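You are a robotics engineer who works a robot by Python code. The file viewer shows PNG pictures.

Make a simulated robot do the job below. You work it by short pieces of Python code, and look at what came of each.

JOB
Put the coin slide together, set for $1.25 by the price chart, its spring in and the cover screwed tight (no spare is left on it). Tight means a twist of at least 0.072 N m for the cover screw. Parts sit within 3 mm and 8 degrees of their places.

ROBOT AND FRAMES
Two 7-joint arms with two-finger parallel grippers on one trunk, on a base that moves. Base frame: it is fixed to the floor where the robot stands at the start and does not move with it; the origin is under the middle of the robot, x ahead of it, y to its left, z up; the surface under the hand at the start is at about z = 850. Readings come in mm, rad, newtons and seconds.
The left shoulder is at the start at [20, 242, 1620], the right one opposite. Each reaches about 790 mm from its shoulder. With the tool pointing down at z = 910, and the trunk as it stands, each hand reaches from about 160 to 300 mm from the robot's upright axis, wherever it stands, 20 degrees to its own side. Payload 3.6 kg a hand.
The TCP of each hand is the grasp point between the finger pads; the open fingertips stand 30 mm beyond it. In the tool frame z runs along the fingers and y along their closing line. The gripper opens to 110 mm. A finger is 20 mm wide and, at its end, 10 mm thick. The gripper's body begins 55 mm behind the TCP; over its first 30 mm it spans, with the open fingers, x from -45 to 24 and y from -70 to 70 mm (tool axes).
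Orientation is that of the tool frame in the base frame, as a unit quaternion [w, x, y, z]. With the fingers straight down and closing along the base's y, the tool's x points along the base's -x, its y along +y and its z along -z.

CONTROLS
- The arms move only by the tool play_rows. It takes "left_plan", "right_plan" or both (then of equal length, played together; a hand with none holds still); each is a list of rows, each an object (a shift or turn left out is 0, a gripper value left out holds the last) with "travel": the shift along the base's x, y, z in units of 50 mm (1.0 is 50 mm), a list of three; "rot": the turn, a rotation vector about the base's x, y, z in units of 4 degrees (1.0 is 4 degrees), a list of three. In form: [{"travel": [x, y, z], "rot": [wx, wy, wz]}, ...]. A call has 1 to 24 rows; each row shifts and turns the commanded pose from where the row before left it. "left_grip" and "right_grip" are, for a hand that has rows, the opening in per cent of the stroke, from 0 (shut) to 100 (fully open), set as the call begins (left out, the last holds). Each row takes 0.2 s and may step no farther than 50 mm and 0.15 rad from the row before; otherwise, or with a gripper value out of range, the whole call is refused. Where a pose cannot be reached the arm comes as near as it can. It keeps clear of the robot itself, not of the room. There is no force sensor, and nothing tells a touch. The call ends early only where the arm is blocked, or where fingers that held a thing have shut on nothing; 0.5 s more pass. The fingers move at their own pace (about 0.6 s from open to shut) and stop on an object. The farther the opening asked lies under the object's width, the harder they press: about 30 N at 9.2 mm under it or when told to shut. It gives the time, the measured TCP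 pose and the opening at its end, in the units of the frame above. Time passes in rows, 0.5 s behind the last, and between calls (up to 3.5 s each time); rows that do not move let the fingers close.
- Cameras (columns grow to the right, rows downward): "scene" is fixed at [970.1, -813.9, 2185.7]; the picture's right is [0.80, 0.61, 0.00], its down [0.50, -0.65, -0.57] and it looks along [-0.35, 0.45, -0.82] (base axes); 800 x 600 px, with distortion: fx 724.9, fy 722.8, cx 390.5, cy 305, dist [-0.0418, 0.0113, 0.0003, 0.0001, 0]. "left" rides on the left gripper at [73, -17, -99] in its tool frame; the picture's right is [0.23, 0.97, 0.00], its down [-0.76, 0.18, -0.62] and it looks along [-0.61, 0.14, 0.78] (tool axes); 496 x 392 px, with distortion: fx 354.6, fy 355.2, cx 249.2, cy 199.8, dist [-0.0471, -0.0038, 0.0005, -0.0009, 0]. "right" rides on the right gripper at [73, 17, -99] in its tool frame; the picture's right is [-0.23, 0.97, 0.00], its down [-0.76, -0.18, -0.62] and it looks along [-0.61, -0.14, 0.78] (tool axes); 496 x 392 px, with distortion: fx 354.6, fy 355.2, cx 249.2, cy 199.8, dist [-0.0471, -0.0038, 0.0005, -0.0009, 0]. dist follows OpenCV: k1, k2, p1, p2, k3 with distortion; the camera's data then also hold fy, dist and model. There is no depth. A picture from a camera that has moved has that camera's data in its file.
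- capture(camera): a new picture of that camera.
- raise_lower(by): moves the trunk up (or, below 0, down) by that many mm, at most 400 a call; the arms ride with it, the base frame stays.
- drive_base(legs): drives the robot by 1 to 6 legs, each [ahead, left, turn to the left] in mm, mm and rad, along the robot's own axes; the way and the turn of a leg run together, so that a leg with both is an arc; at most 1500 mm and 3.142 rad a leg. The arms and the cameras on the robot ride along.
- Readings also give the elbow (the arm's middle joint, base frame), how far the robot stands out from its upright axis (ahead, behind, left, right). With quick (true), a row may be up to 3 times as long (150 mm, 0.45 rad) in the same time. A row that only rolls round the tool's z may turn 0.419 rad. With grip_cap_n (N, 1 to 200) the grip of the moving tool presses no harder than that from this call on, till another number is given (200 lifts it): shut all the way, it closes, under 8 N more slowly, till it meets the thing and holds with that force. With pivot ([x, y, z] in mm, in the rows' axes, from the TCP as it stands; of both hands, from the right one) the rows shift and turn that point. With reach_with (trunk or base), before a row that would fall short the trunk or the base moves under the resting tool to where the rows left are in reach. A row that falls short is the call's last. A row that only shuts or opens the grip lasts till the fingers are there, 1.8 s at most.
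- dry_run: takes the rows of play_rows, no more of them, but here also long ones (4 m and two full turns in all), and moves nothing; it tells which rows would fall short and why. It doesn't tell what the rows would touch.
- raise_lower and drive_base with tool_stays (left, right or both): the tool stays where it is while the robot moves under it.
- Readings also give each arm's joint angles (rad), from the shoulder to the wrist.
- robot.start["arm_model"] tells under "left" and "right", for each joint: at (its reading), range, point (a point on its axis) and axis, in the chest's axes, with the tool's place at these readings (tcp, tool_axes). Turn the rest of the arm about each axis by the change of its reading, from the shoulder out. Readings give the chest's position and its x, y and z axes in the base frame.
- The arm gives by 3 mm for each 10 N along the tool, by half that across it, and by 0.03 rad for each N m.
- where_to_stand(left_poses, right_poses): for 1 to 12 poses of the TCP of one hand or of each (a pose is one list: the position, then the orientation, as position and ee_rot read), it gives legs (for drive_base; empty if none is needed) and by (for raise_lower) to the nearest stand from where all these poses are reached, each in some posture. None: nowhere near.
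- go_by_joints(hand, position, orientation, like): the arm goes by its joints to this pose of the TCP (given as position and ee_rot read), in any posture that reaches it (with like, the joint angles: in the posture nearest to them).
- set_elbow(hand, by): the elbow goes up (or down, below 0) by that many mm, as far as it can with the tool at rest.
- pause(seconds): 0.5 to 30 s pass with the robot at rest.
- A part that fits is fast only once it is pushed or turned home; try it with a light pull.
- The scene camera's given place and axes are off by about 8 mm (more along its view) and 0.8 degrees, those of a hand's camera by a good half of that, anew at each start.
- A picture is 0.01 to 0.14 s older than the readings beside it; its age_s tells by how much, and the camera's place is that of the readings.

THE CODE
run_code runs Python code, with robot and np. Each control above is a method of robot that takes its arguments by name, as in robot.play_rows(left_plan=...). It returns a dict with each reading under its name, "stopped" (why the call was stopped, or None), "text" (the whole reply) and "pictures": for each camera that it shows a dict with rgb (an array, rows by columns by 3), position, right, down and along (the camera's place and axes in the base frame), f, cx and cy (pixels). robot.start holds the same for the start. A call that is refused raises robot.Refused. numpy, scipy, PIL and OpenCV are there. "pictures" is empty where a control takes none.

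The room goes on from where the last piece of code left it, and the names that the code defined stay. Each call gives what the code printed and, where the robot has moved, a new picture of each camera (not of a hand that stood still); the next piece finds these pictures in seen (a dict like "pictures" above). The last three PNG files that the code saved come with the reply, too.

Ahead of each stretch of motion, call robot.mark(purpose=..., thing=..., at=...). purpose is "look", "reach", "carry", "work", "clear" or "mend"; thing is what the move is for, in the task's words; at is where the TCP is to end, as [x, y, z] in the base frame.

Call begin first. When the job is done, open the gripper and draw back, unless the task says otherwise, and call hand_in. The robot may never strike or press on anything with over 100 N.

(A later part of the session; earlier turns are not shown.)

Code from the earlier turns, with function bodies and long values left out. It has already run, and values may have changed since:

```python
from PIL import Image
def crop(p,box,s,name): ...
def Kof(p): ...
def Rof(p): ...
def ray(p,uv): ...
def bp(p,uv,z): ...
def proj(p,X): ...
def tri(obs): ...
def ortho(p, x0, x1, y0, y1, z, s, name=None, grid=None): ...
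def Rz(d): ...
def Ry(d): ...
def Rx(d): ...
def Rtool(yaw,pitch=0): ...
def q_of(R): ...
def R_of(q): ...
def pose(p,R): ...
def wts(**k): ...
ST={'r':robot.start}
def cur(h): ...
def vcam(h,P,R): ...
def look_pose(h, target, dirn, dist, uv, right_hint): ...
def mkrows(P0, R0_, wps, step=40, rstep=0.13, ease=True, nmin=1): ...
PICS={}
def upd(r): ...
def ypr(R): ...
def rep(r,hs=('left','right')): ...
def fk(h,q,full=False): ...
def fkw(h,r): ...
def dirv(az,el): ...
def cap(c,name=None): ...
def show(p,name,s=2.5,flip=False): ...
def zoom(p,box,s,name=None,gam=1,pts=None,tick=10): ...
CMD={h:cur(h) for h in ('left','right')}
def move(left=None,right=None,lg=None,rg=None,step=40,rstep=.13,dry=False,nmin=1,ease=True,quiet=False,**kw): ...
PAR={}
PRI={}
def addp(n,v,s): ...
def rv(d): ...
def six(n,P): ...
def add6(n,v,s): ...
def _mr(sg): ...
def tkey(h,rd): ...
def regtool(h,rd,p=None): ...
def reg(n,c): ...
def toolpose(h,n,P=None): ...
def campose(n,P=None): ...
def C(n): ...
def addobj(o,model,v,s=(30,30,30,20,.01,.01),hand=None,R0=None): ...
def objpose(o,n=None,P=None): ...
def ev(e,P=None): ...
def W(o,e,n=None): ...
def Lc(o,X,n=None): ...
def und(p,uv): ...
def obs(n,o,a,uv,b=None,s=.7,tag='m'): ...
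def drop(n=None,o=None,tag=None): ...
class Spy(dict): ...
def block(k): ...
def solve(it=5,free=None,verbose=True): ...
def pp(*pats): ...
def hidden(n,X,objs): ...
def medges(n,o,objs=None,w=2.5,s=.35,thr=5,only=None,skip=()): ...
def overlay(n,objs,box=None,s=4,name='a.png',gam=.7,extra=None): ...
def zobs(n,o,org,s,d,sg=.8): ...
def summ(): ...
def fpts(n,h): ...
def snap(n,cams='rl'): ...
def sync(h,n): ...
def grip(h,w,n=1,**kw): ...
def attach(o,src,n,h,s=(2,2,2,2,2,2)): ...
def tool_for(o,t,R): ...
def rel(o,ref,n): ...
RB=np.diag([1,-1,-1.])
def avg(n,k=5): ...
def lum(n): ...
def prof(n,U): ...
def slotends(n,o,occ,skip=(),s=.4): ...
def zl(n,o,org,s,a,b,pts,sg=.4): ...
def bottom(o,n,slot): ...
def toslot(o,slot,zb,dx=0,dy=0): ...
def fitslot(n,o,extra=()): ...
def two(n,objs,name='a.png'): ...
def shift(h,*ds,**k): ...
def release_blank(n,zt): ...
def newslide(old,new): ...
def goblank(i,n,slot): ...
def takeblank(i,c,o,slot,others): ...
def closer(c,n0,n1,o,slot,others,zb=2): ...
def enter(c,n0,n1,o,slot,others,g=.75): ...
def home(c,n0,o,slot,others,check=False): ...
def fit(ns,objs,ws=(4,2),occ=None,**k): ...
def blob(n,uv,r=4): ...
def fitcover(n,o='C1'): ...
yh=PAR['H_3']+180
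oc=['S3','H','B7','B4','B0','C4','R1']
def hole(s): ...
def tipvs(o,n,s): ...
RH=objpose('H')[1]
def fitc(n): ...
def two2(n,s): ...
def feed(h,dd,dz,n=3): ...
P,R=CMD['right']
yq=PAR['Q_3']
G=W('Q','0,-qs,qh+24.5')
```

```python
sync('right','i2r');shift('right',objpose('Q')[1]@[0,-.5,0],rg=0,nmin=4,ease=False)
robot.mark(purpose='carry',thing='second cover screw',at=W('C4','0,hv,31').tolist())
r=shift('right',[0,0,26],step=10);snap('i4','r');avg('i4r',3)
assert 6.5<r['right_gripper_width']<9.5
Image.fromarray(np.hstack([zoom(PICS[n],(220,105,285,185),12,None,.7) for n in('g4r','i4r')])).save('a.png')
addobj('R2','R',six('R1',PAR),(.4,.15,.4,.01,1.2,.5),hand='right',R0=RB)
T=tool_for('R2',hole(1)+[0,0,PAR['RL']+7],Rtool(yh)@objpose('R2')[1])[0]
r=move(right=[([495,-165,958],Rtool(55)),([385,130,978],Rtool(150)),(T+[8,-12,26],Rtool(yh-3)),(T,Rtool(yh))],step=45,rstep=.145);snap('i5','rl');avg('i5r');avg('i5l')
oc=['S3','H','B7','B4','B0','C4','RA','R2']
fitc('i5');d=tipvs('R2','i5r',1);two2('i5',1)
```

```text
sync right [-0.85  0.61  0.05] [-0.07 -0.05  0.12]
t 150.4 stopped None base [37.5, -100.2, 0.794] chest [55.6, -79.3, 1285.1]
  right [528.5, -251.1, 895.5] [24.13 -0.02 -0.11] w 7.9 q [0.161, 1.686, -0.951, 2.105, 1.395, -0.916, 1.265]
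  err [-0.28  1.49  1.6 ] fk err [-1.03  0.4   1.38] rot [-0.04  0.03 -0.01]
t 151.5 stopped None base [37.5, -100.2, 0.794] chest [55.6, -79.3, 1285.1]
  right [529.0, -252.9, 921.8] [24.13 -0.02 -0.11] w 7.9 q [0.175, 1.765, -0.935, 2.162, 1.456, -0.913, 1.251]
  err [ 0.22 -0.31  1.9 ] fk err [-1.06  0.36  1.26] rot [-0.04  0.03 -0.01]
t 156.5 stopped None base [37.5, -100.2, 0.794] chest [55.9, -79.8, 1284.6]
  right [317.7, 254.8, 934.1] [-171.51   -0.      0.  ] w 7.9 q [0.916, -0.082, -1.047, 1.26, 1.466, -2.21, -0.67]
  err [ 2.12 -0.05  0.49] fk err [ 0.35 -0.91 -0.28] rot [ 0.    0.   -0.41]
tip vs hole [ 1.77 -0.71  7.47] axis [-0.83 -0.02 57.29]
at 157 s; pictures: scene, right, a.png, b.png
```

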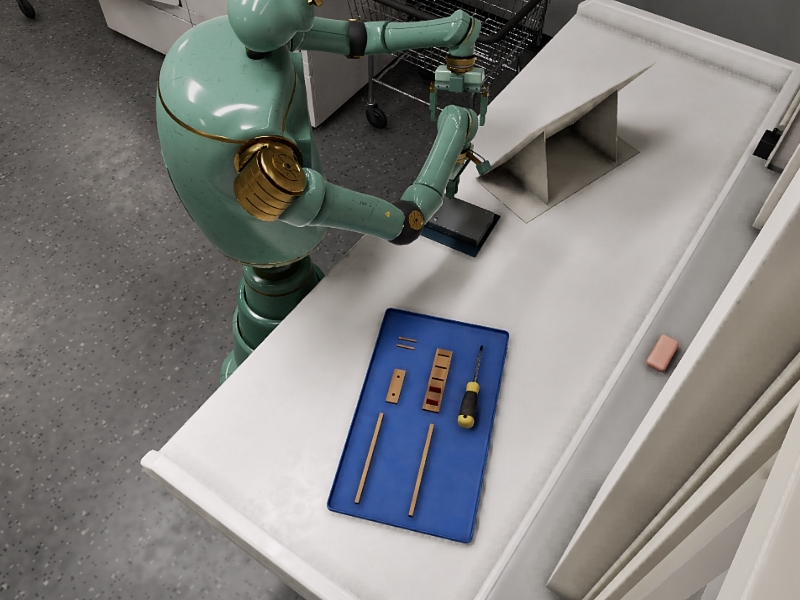

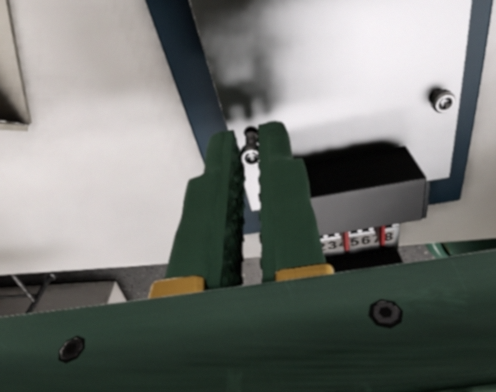

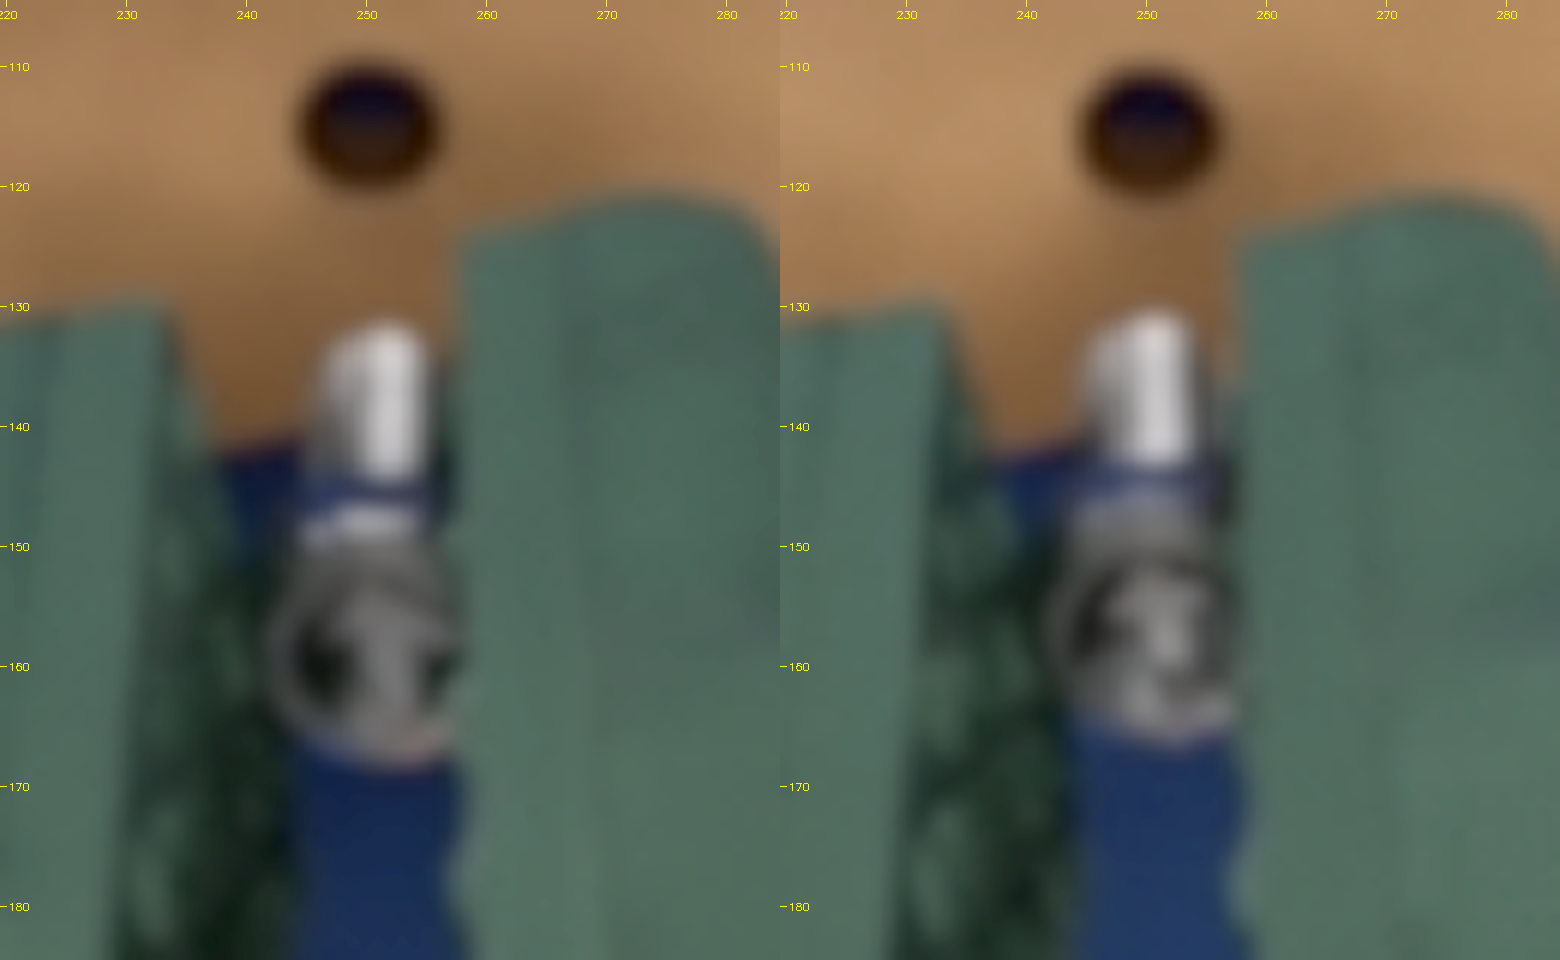

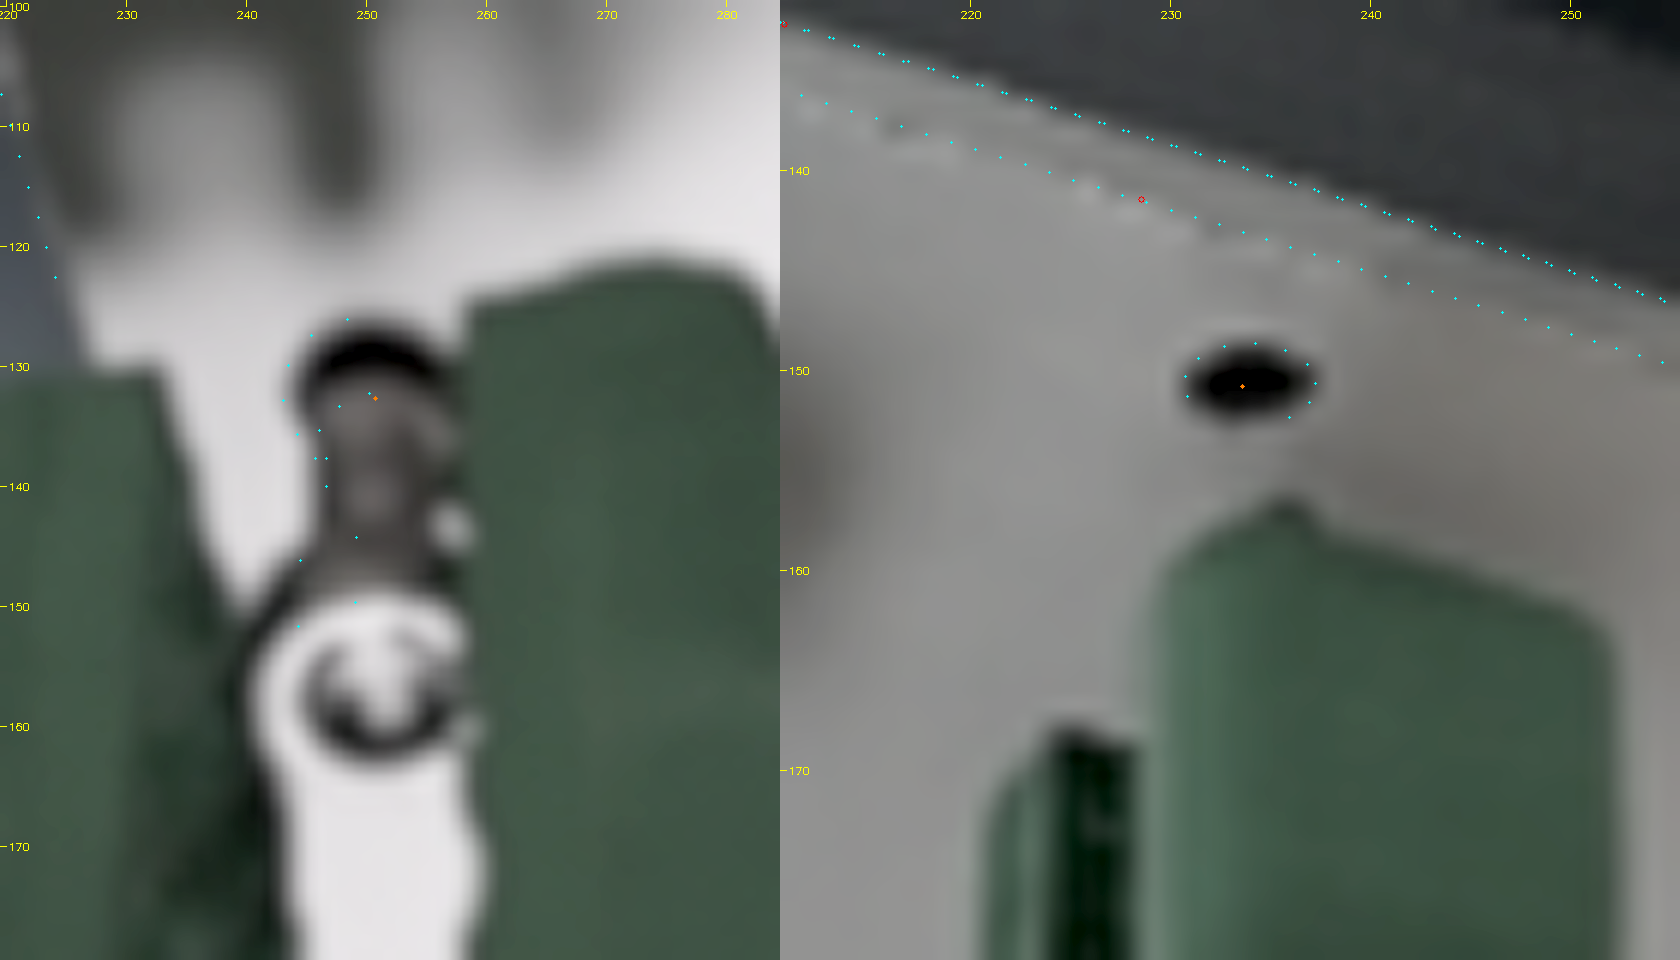

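```python
PRI['R2_2']=(24.2,.5)
zobs('i5r','R2',(220,100),12,{'0,0,0':(378,697)},.6);zobs('i4r','R2',(155,105),12,{'rr,0,-RL':(1137,310)},.6);zobs('i5l','R2',(172,132),20,{'0,rr,-RL':(1270,490)},.6)
solve(3,verbose=False);pp('R2_.');d=tipvs('R2','i5r',1);sync('right','i5r')
shift('right',RH@[-.75*d[0],-.6*d[1],-2],RH@[-.75*d[0],-.6*d[1],2-d[2]],step=2.5,ease=False);snap('i6','rl');avg('i6r',3);avg('i6l',3)
fitc('i6');d=tipvs('R2','i6r',1);two2('i6',1)
```

```text
R2_0=-0.85(0.25) R2_1=0.00(0.12) R2_2=24.29(0.37) R2_3=0.00(0.01) R2_4=-1.15(0.96) R2_5=-0.04(0.45)
tip vs hole [ 1.93 -0.62  6.53] axis [-1.06 -0.18 57.29]
sync right [ 1.59 -0.51  0.43] [ 0.05  0.08 -0.28]
t 157.4 stopped None base [37.5, -100.2, 0.794] chest [55.9, -79.6, 1284.6]
  right [315.1, 254.6, 929.5] [-171.62   -0.      0.  ] w 7.9 q [0.909, -0.086, -1.052, 1.25, 1.449, -2.19, -0.681]
  err [-0.59  0.12 -0.  ] fk err [-2.12 -0.21 -1.41] rot [-0.05 -0.08 -0.25]
tip vs hole [-0.1  -0.14  1.57] axis [-1.08 -0.13 57.29]
at 157 s; pictures: scene, right, b.png
```

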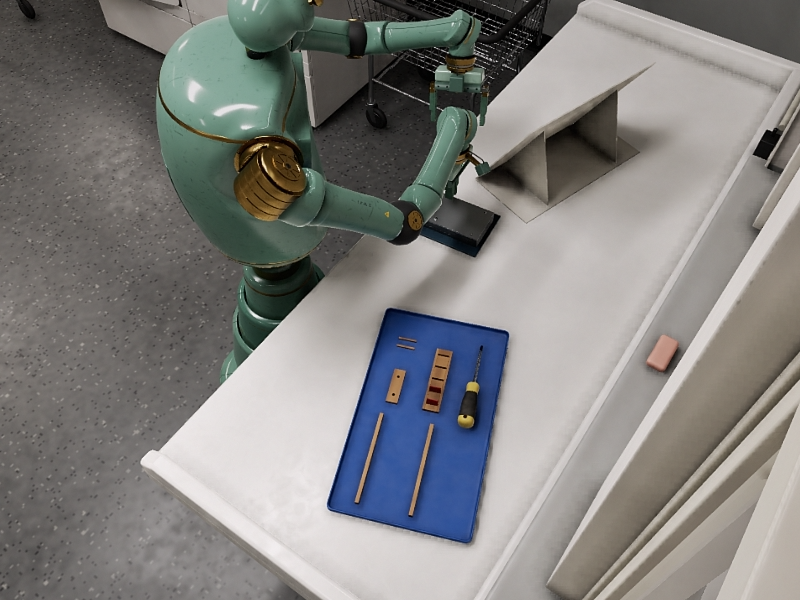

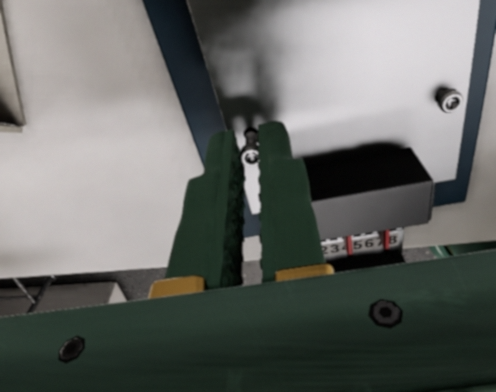

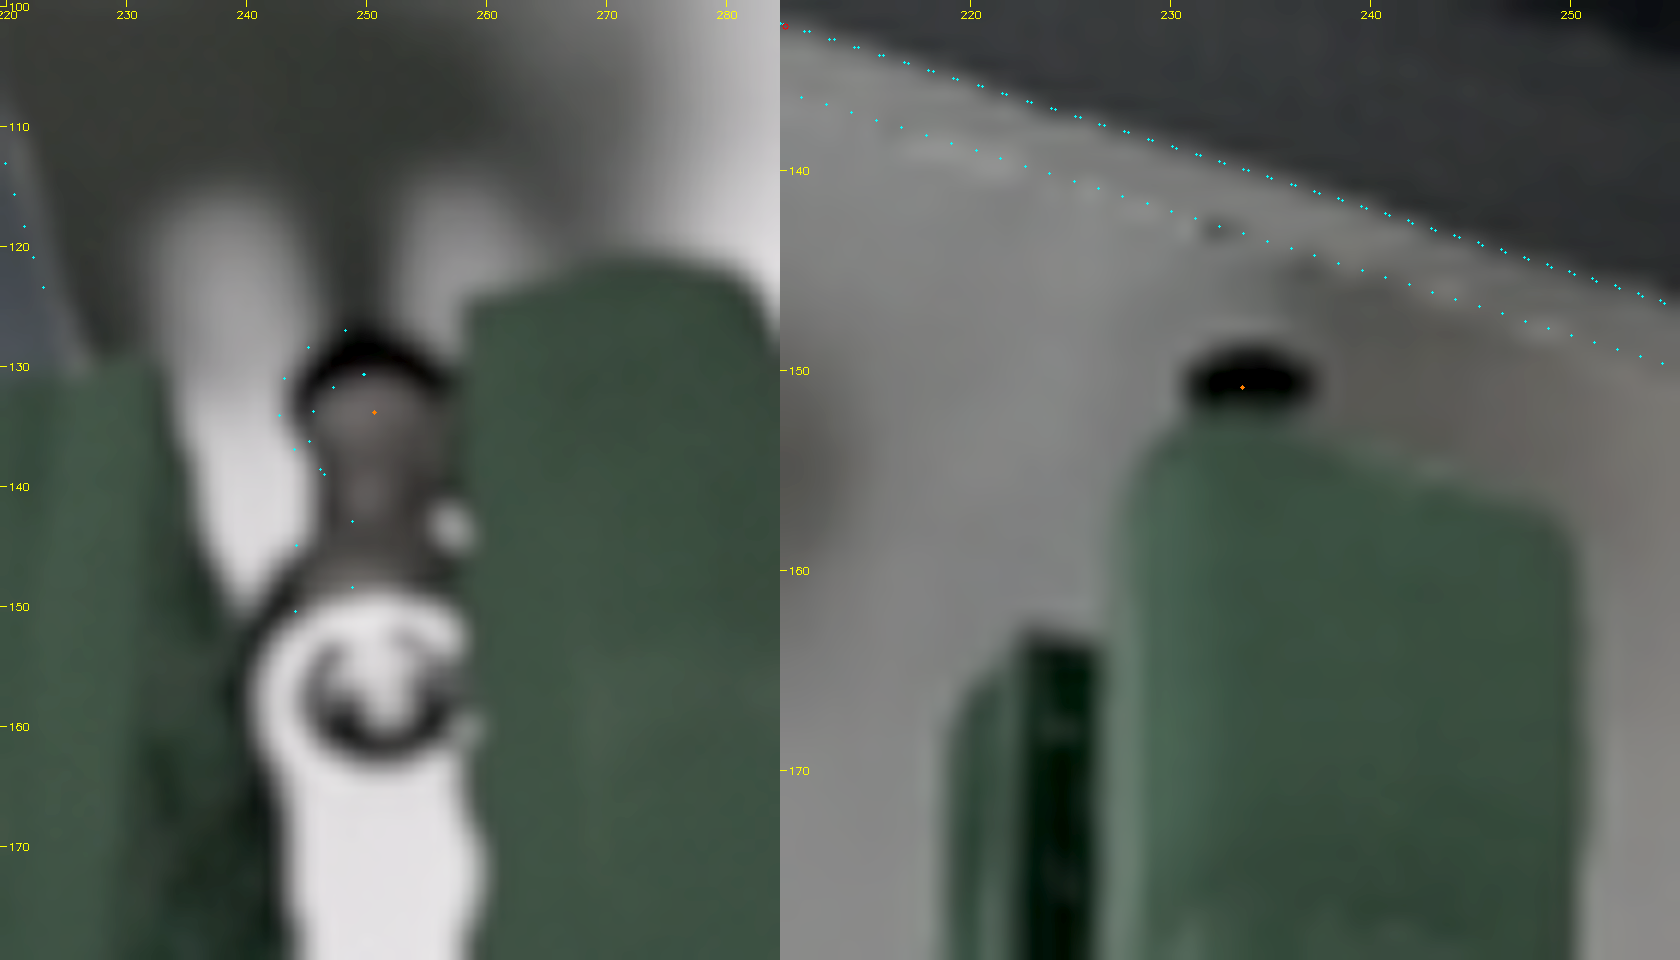

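```python
sync('right','i6r');shift('right',[0,0,-8],step=2,ease=False)
snap('i7','rl');fitc('i7');d=tipvs('R2','i7r',1)
if d[2]<-5.3:
    sync('right','i7r');shift('right',RH@[-.5*d[0],-.5*d[1],-10.1-d[2]],step=2,ease=False)
    snap('i8','rl');fitc('i8');d=tipvs('R2','i8r',1);two2('i8',1)
else: two2('i7',1)
```

```text
sync right [-0.6   0.04 -0.45] [-0.05 -0.01 -0.19]
t 158.5 stopped None base [37.5, -100.2, 0.794] chest [55.9, -79.6, 1284.6]
  right [314.7, 255.4, 922.3] [-171.62    0.11   -0.01] w 7.9 q [0.902, -0.087, -1.056, 1.232, 1.424, -2.159, -0.709]
  err [-0.4   0.88  1.25] fk err [-0.72 -0.06 -0.36] rot [-0.01  0.04 -0.07]
tip vs hole [ 0.31 -0.05 -6.19] axis [-1.06 -0.12 57.29]
sync right [0.44 0.17 0.27] [-0.01  0.02 -0.02]
t 159.2 stopped None base [37.5, -100.2, 0.794] chest [55.9, -79.6, 1284.6]
  right [314.2, 254.7, 917.8] [-171.62    0.01    0.11] w 7.9 q [0.899, -0.089, -1.059, 1.223, 1.41, -2.147, -0.719]
  err [-1.18  0.    0.39] fk err [-0.64 -0.05 -0.11] rot [-0.11 -0.11 -0.04]
tip vs hole [ 0.25  0.12 -9.78] axis [-1.16 -0.04 57.29]
at 159 s; pictures: scene, right, b.png
```

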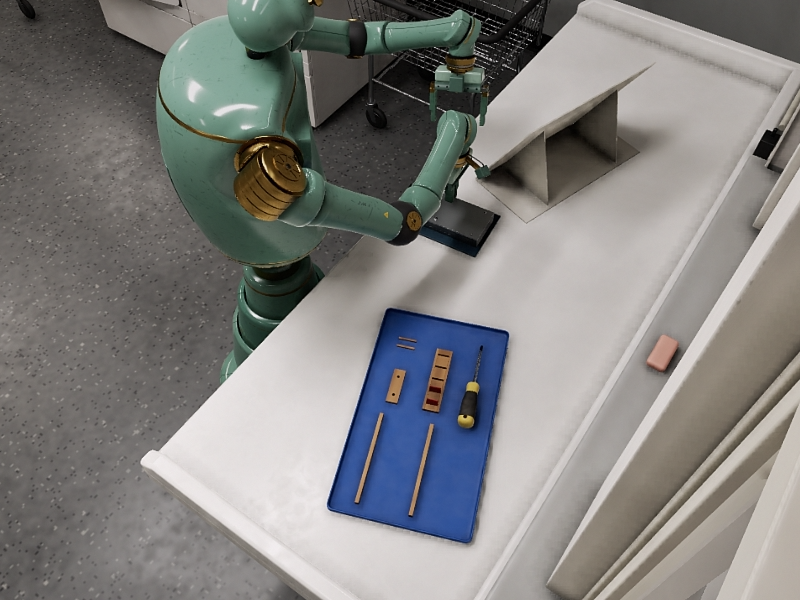

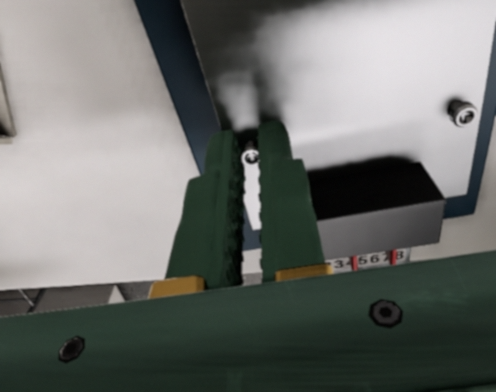

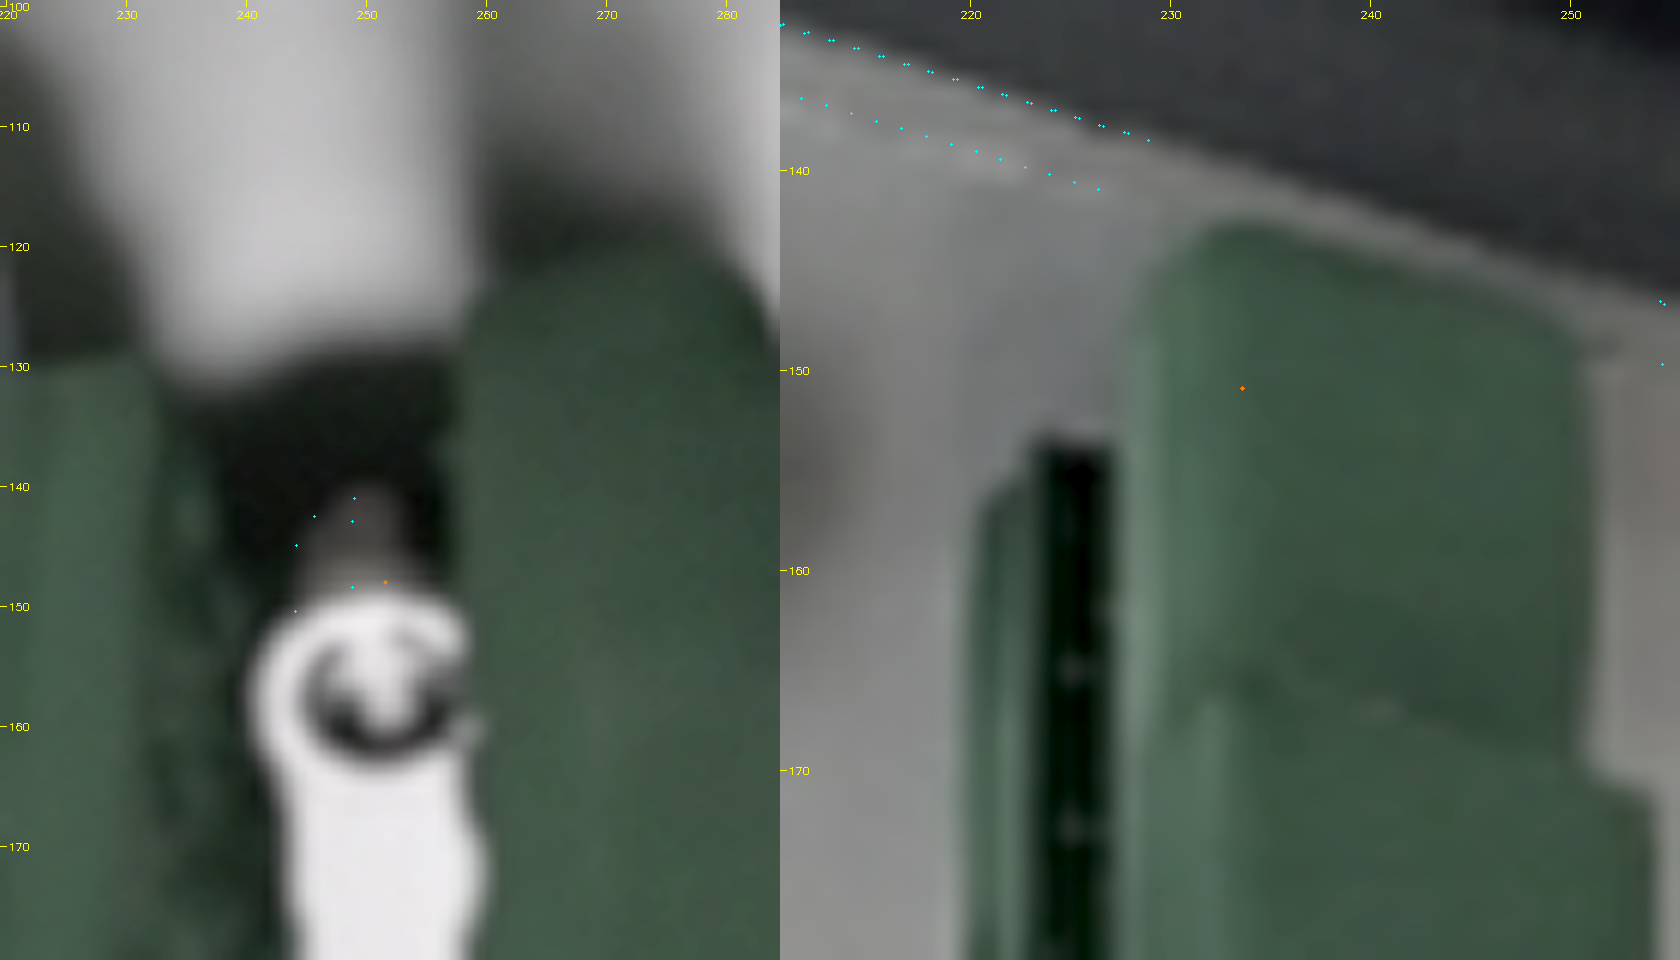

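```python
P,R=CMD['right'];robot.mark(purpose='clear',thing='second cover screw',at=(P+[0,0,42]).tolist())
grip('right',18);snap('i8c','r');avg('i8cr',3)
shift('right',[0,0,42],step=21);snap('i9','rl');avg('i9r');avg('i9l')
addobj('RBs','R',list(W('H','0,hv,ct+7'))+[PAR['H_3'],0,0],(.4,.4,3,.01,.01,.01));oc[-1]='RBs'
fitc('i9');fit(['i8cr'],['C4'],occ=oc)
Image.fromarray(np.hstack([zoom(PICS['i8cr'],(230,130,275,180),12,None,.6),overlay('i9r',oc,(228,88,273,138),12,None,.6),zoom(PICS['i9l'],(220,140,248,170),20,None,.7)])).save('a.png')
ims=[ortho(C(n),590,730,-240,-20,869,5,grid=20) for n in('t1','t3','c1r','s0')]
Image.fromarray(np.vstack(ims[:2])).save('b.png');Image.fromarray(np.vstack(ims[2:])).save('c.png')
```

```text
grip right 18.0 None [313.8, 255.0, 917.9] t 159.8
t 160.9 stopped None base [37.5, -100.2, 0.794] chest [56.0, -79.6, 1284.3]
  right [315.6, 254.9, 960.8] [-171.51   -0.      0.  ] w 18.0 q [0.944, -0.087, -1.023, 1.304, 1.559, -2.321, -0.576]
  err [0.22 0.2  1.39] fk err [-1.03  0.07 -0.13] rot [ 0.01 -0.1   0.07]
at 161 s; pictures: scene, right, a.png, b.png, c.png
```

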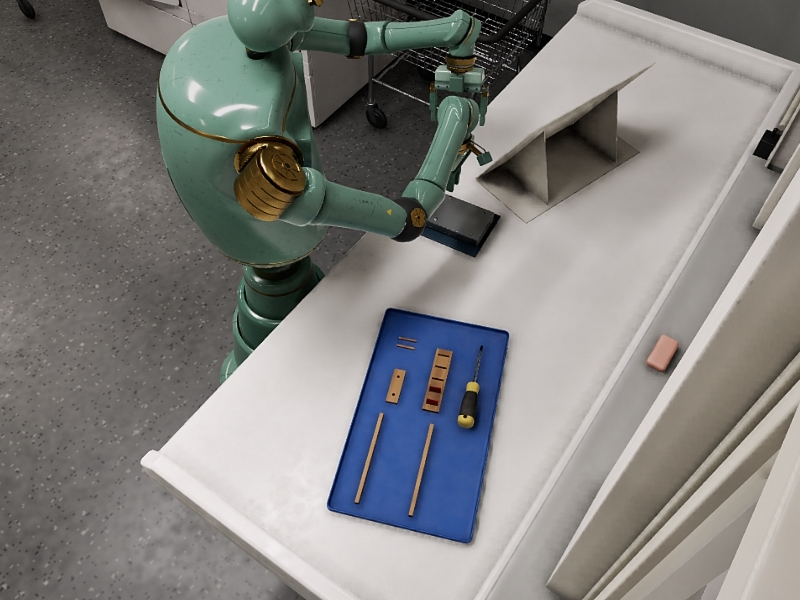

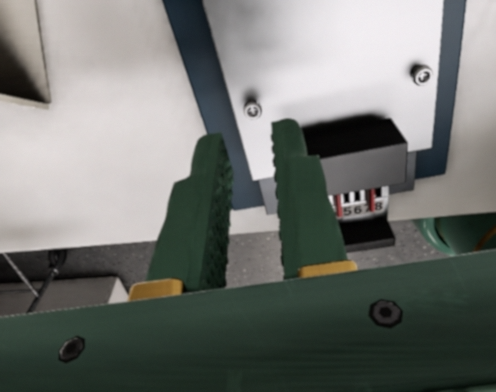

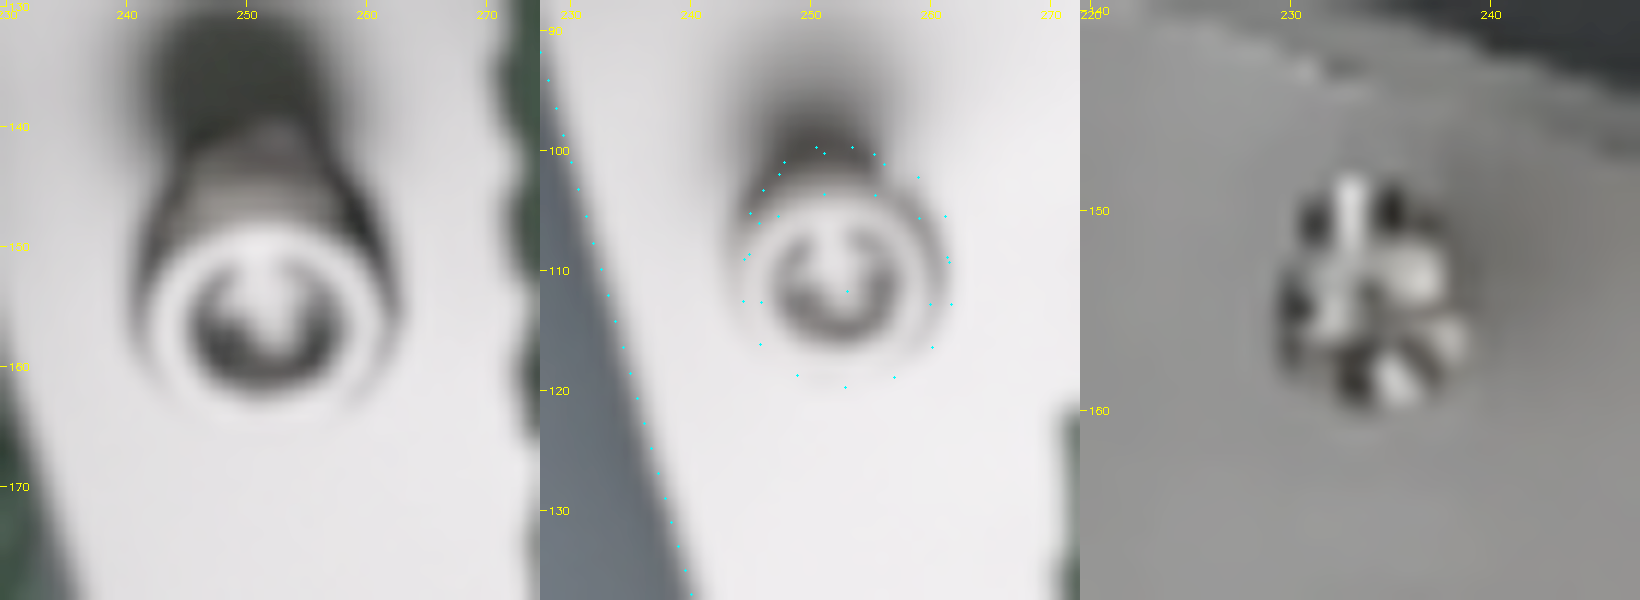

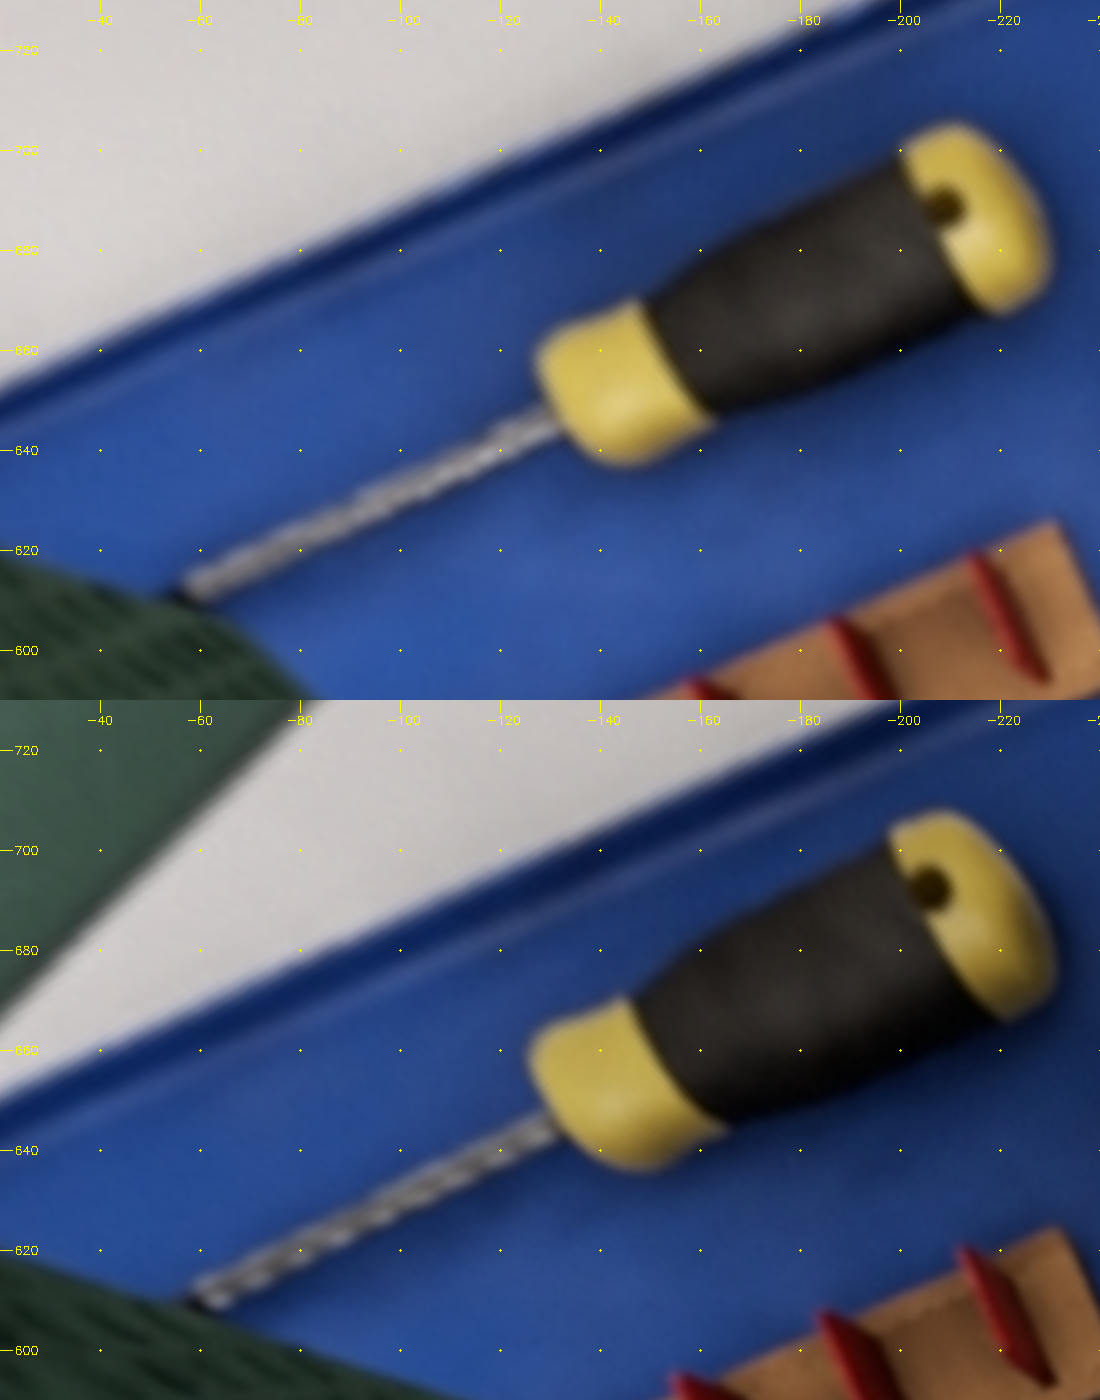

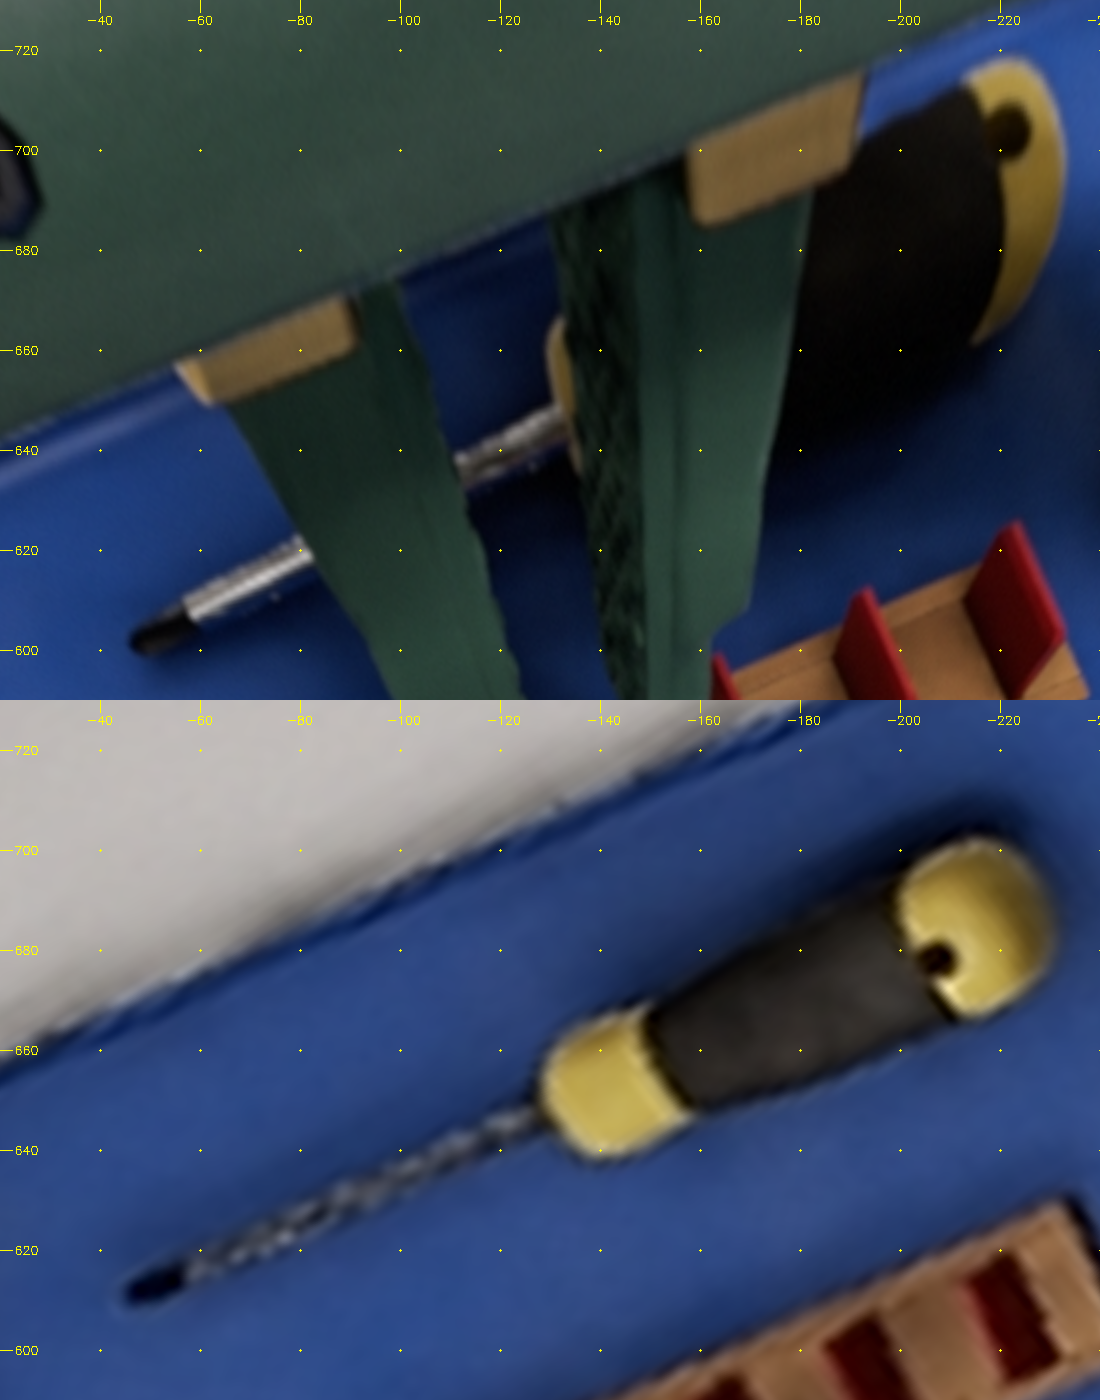

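```python
import inspect
snap('j0','rls')
Image.fromarray(PICS['j0s']['rgb']).resize((1600,1200),Image.BICUBIC).save('s.png')
Image.fromarray(PICS['j0r']['rgb']).resize((992,784),Image.BICUBIC).save('r.png')
Image.fromarray(PICS['j0l']['rgb']).resize((992,784),Image.BICUBIC).save('l.png')
print(robot.start['arm_model'])
print(ST['r']['text'])
```

```text
{'left': {'at': [0.42813, 0.00663, -0.60912, 1.48685, 1.10671, -2.31815, 1.48388], 'range': [[-1.15192, 2.96706], [-0.40143, 2.56563], [-2.56563, 2.56563], [0.03491, 2.51327], [-2.86234, 2.86234], [-2.86234, 2.86234], [-3.00197, 3.00197]], 'point': [[19.6, 174.0, 0.2], [19.6, 242.0, 0.2], [58.5, 242.7, -84.9], [171.0, 227.4, -273.8], [253.1, 176.5, -277.1], [405.9, 64.9, -226.2], [405.9, 64.9, -281.2]], 'axis': [[0.0, -1.0, 0.0002], [0.9096, 0.0001, 0.4154], [-0.4154, -0.0065, 0.9096], [-0.5182, -0.8201, -0.2425], [-0.7798, 0.5696, -0.2598], [-0.8629, -0.0752, 0.4998], [-0.0004, 0.0001, 1.0]], 'slides': [False, False, False, False, False, False, False], 'tcp': [405.9, 64.9, -416.2], 'tool_axes': [[-1.0, -0.0001, -0.0004], [-0.0001, 1.0, -0.0001], [0.0004, -0.0001, -1.0]]}, 'right': {'at': [-0.46984, 0.84875, 0.27838, 1.69943, 1.4008, -1.67377, 0.42132], 'range': [[-1.15192, 2.96706], [-0.40143, 2.56563], [-2.56563, 2.56563], [0.03491, 2.51327], [-2.86234, 2.86234], [-2.86234, 2.86234], [-3.00197, 3.00197]], 'point': [[19.6, -173.3, 0.3], [19.6, -241.4, 0.3], [-8.4, -311.6, -54.8], [-46.0, -480.8, -190.9], [39.4, -511.0, -224.8], [231.5, -527.4, -258.9], [231.5, -527.4, -313.9]], 'axis': [[0.0, -1.0, 0.0002], [-0.8917, 0.0001, 0.4526], [-0.2991, -0.7506, -0.5892], [0.0816, -0.6353, 0.7679], [0.9812, -0.0839, -0.1737], [0.3536, -0.7902, -0.5005], [-0.0005, 0.0002, -1.0]], 'slides': [False, False, False, False, False, False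, False], 'tcp': [231.4, -527.4, -448.9], 'tool_axes': [[-1.0, 0.0005, 0.0005], [0.0005, 1.0, 0.0002], [-0.0005, 0.0002, -1.0]]}}
time_s: 160.9
left_position: [230.8, 389.8, 1030.6]
left_ee_rot: [0.173, 0.543, 0.819, -0.057]
left_gripper_width: 110.1
left_joint angles: [0.88, 0.609, -0.642, 1.628, 2.054, -2.21, -0.492]
left_elbow: [-74.1, 367.5, 1115.8]
right_position: [315.6, 254.9, 960.8]
right_ee_rot: [0.0, 0.997, 0.074, 0.0]
right_gripper_width: 18.0
right_joint angles: [0.944, -0.087, -1.023, 1.304, 1.559, -2.321, -0.576]
right_elbow: [379.4, -25.7, 1097.5]
right joints allow a turn about the tool's z of: [3.665, -2.269]
trunk travel left (down, up): [-399.0, 364.0]
robot x, y, heading: [37.5, -100.2, 0.794]
stands out: [557.0, 303.0, 485.0, 301.0]
chest position: [56.0, -79.6, 1284.3]
chest axes: [[0.6978, 0.7125, -0.0739], [-0.7145, 0.6997, -0.0001], [0.0516, 0.0529, 0.9973]]
at 161 s; pictures: s.png, r.png, l.png
```

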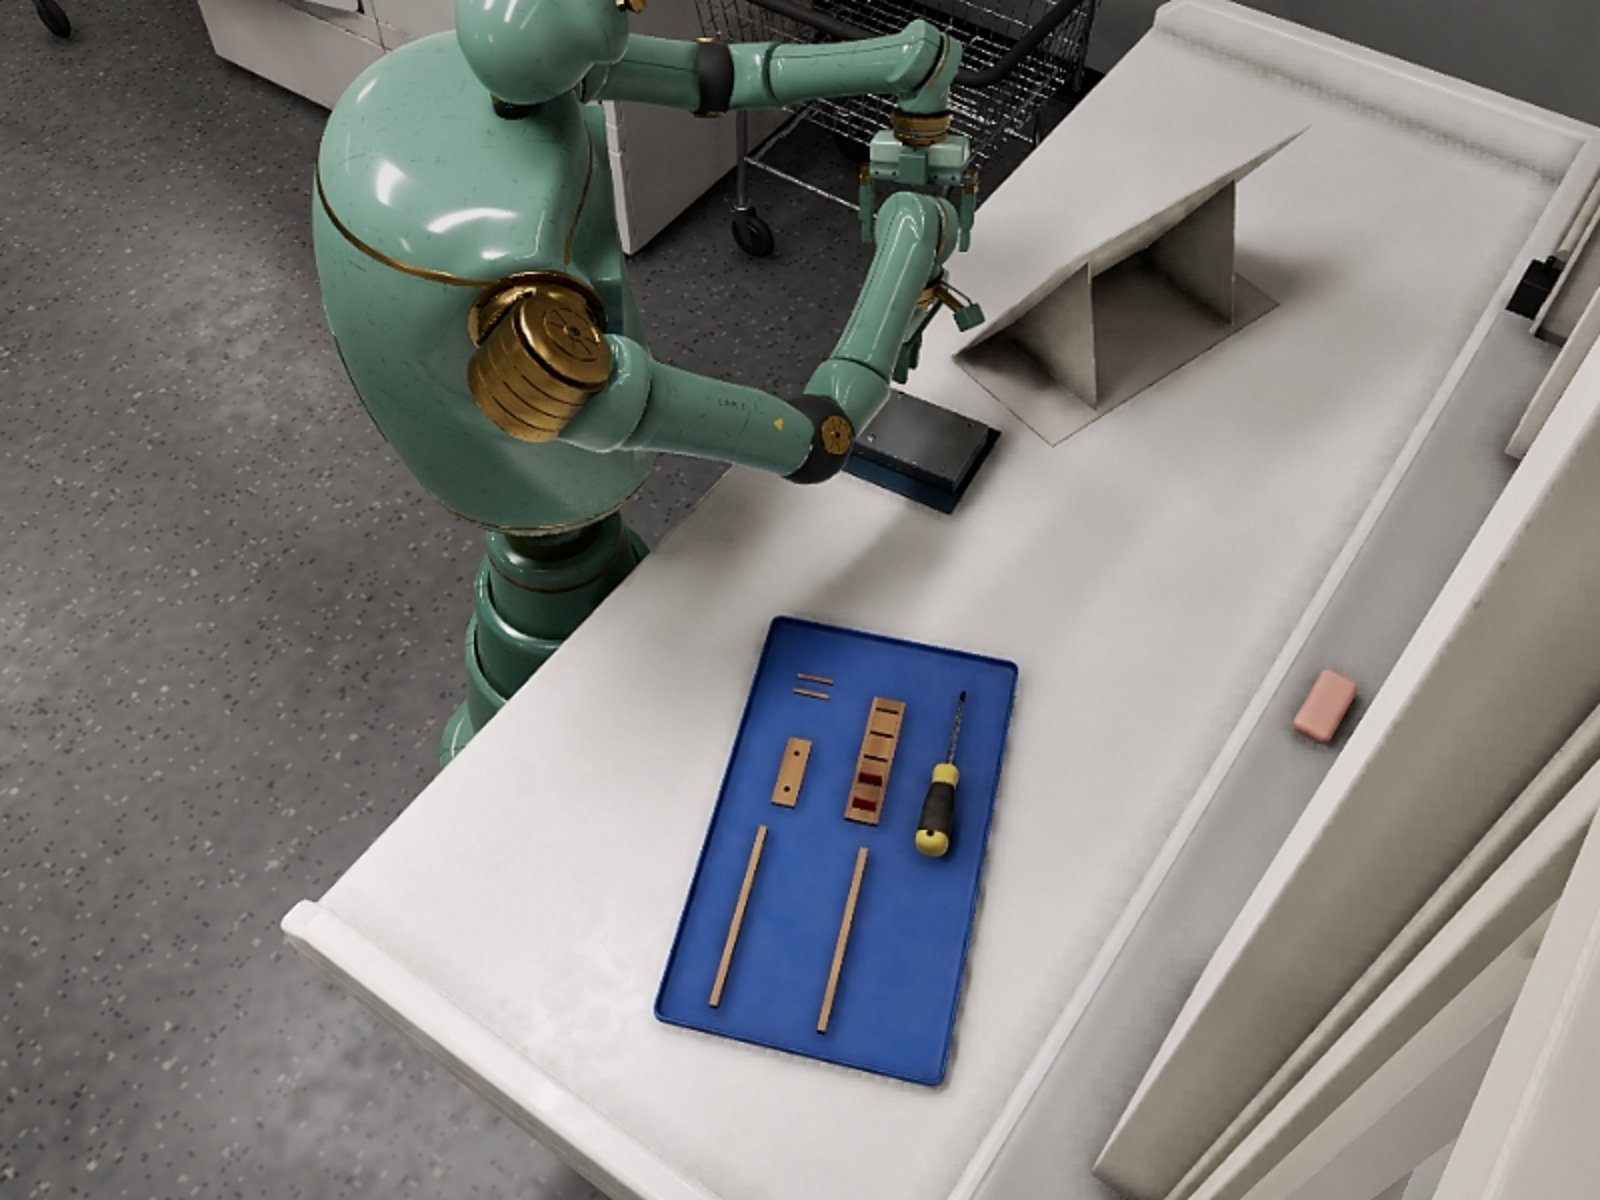

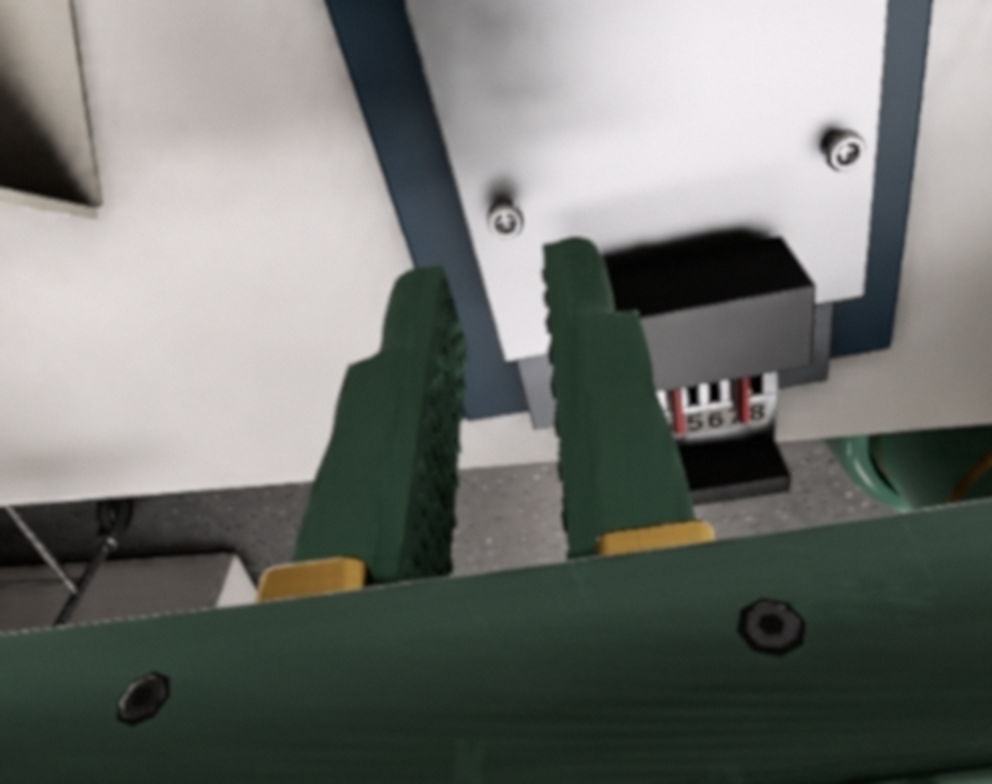

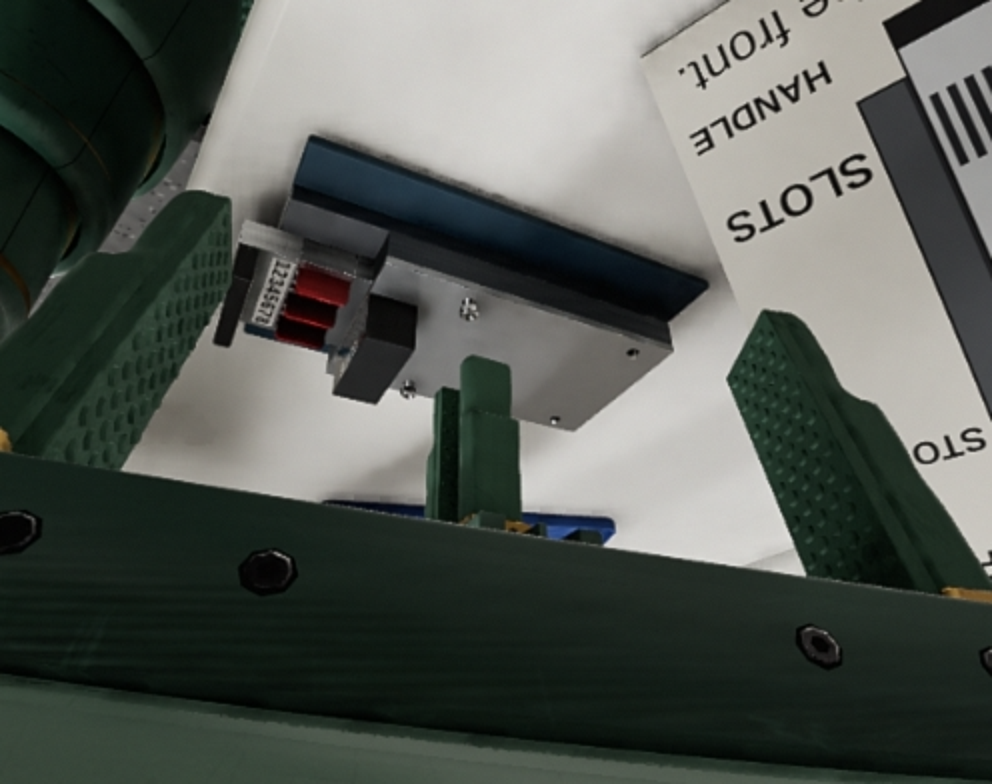

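```python
ims=[]
for i in range(12):
    r=robot.capture(camera='right'); ims.append(r['pictures']['right']['rgb'].astype(float))
m=np.mean(ims,0).astype('u1')
a=zoom(m,(232,90,272,130),20,None)
b=zoom(m,(402,55,442,95),20,None)
Image.fromarray(np.hstack([a,b])).save('z.png')
ims=[]
for i in range(12):
    r=robot.capture(camera='left'); ims.append(r['pictures']['left']['rgb'].astype(float))
m2=np.mean(ims,0).astype('u1')
a=zoom(m2,(215,135,255,175),20,None)
b=zoom(m2,(184,174,224,214),20,None)
Image.fromarray(np.hstack([a,b])).save('z2.png')
print(r['text'])
```

```text
taken
at 161 s; pictures: z.png, z2.png
```

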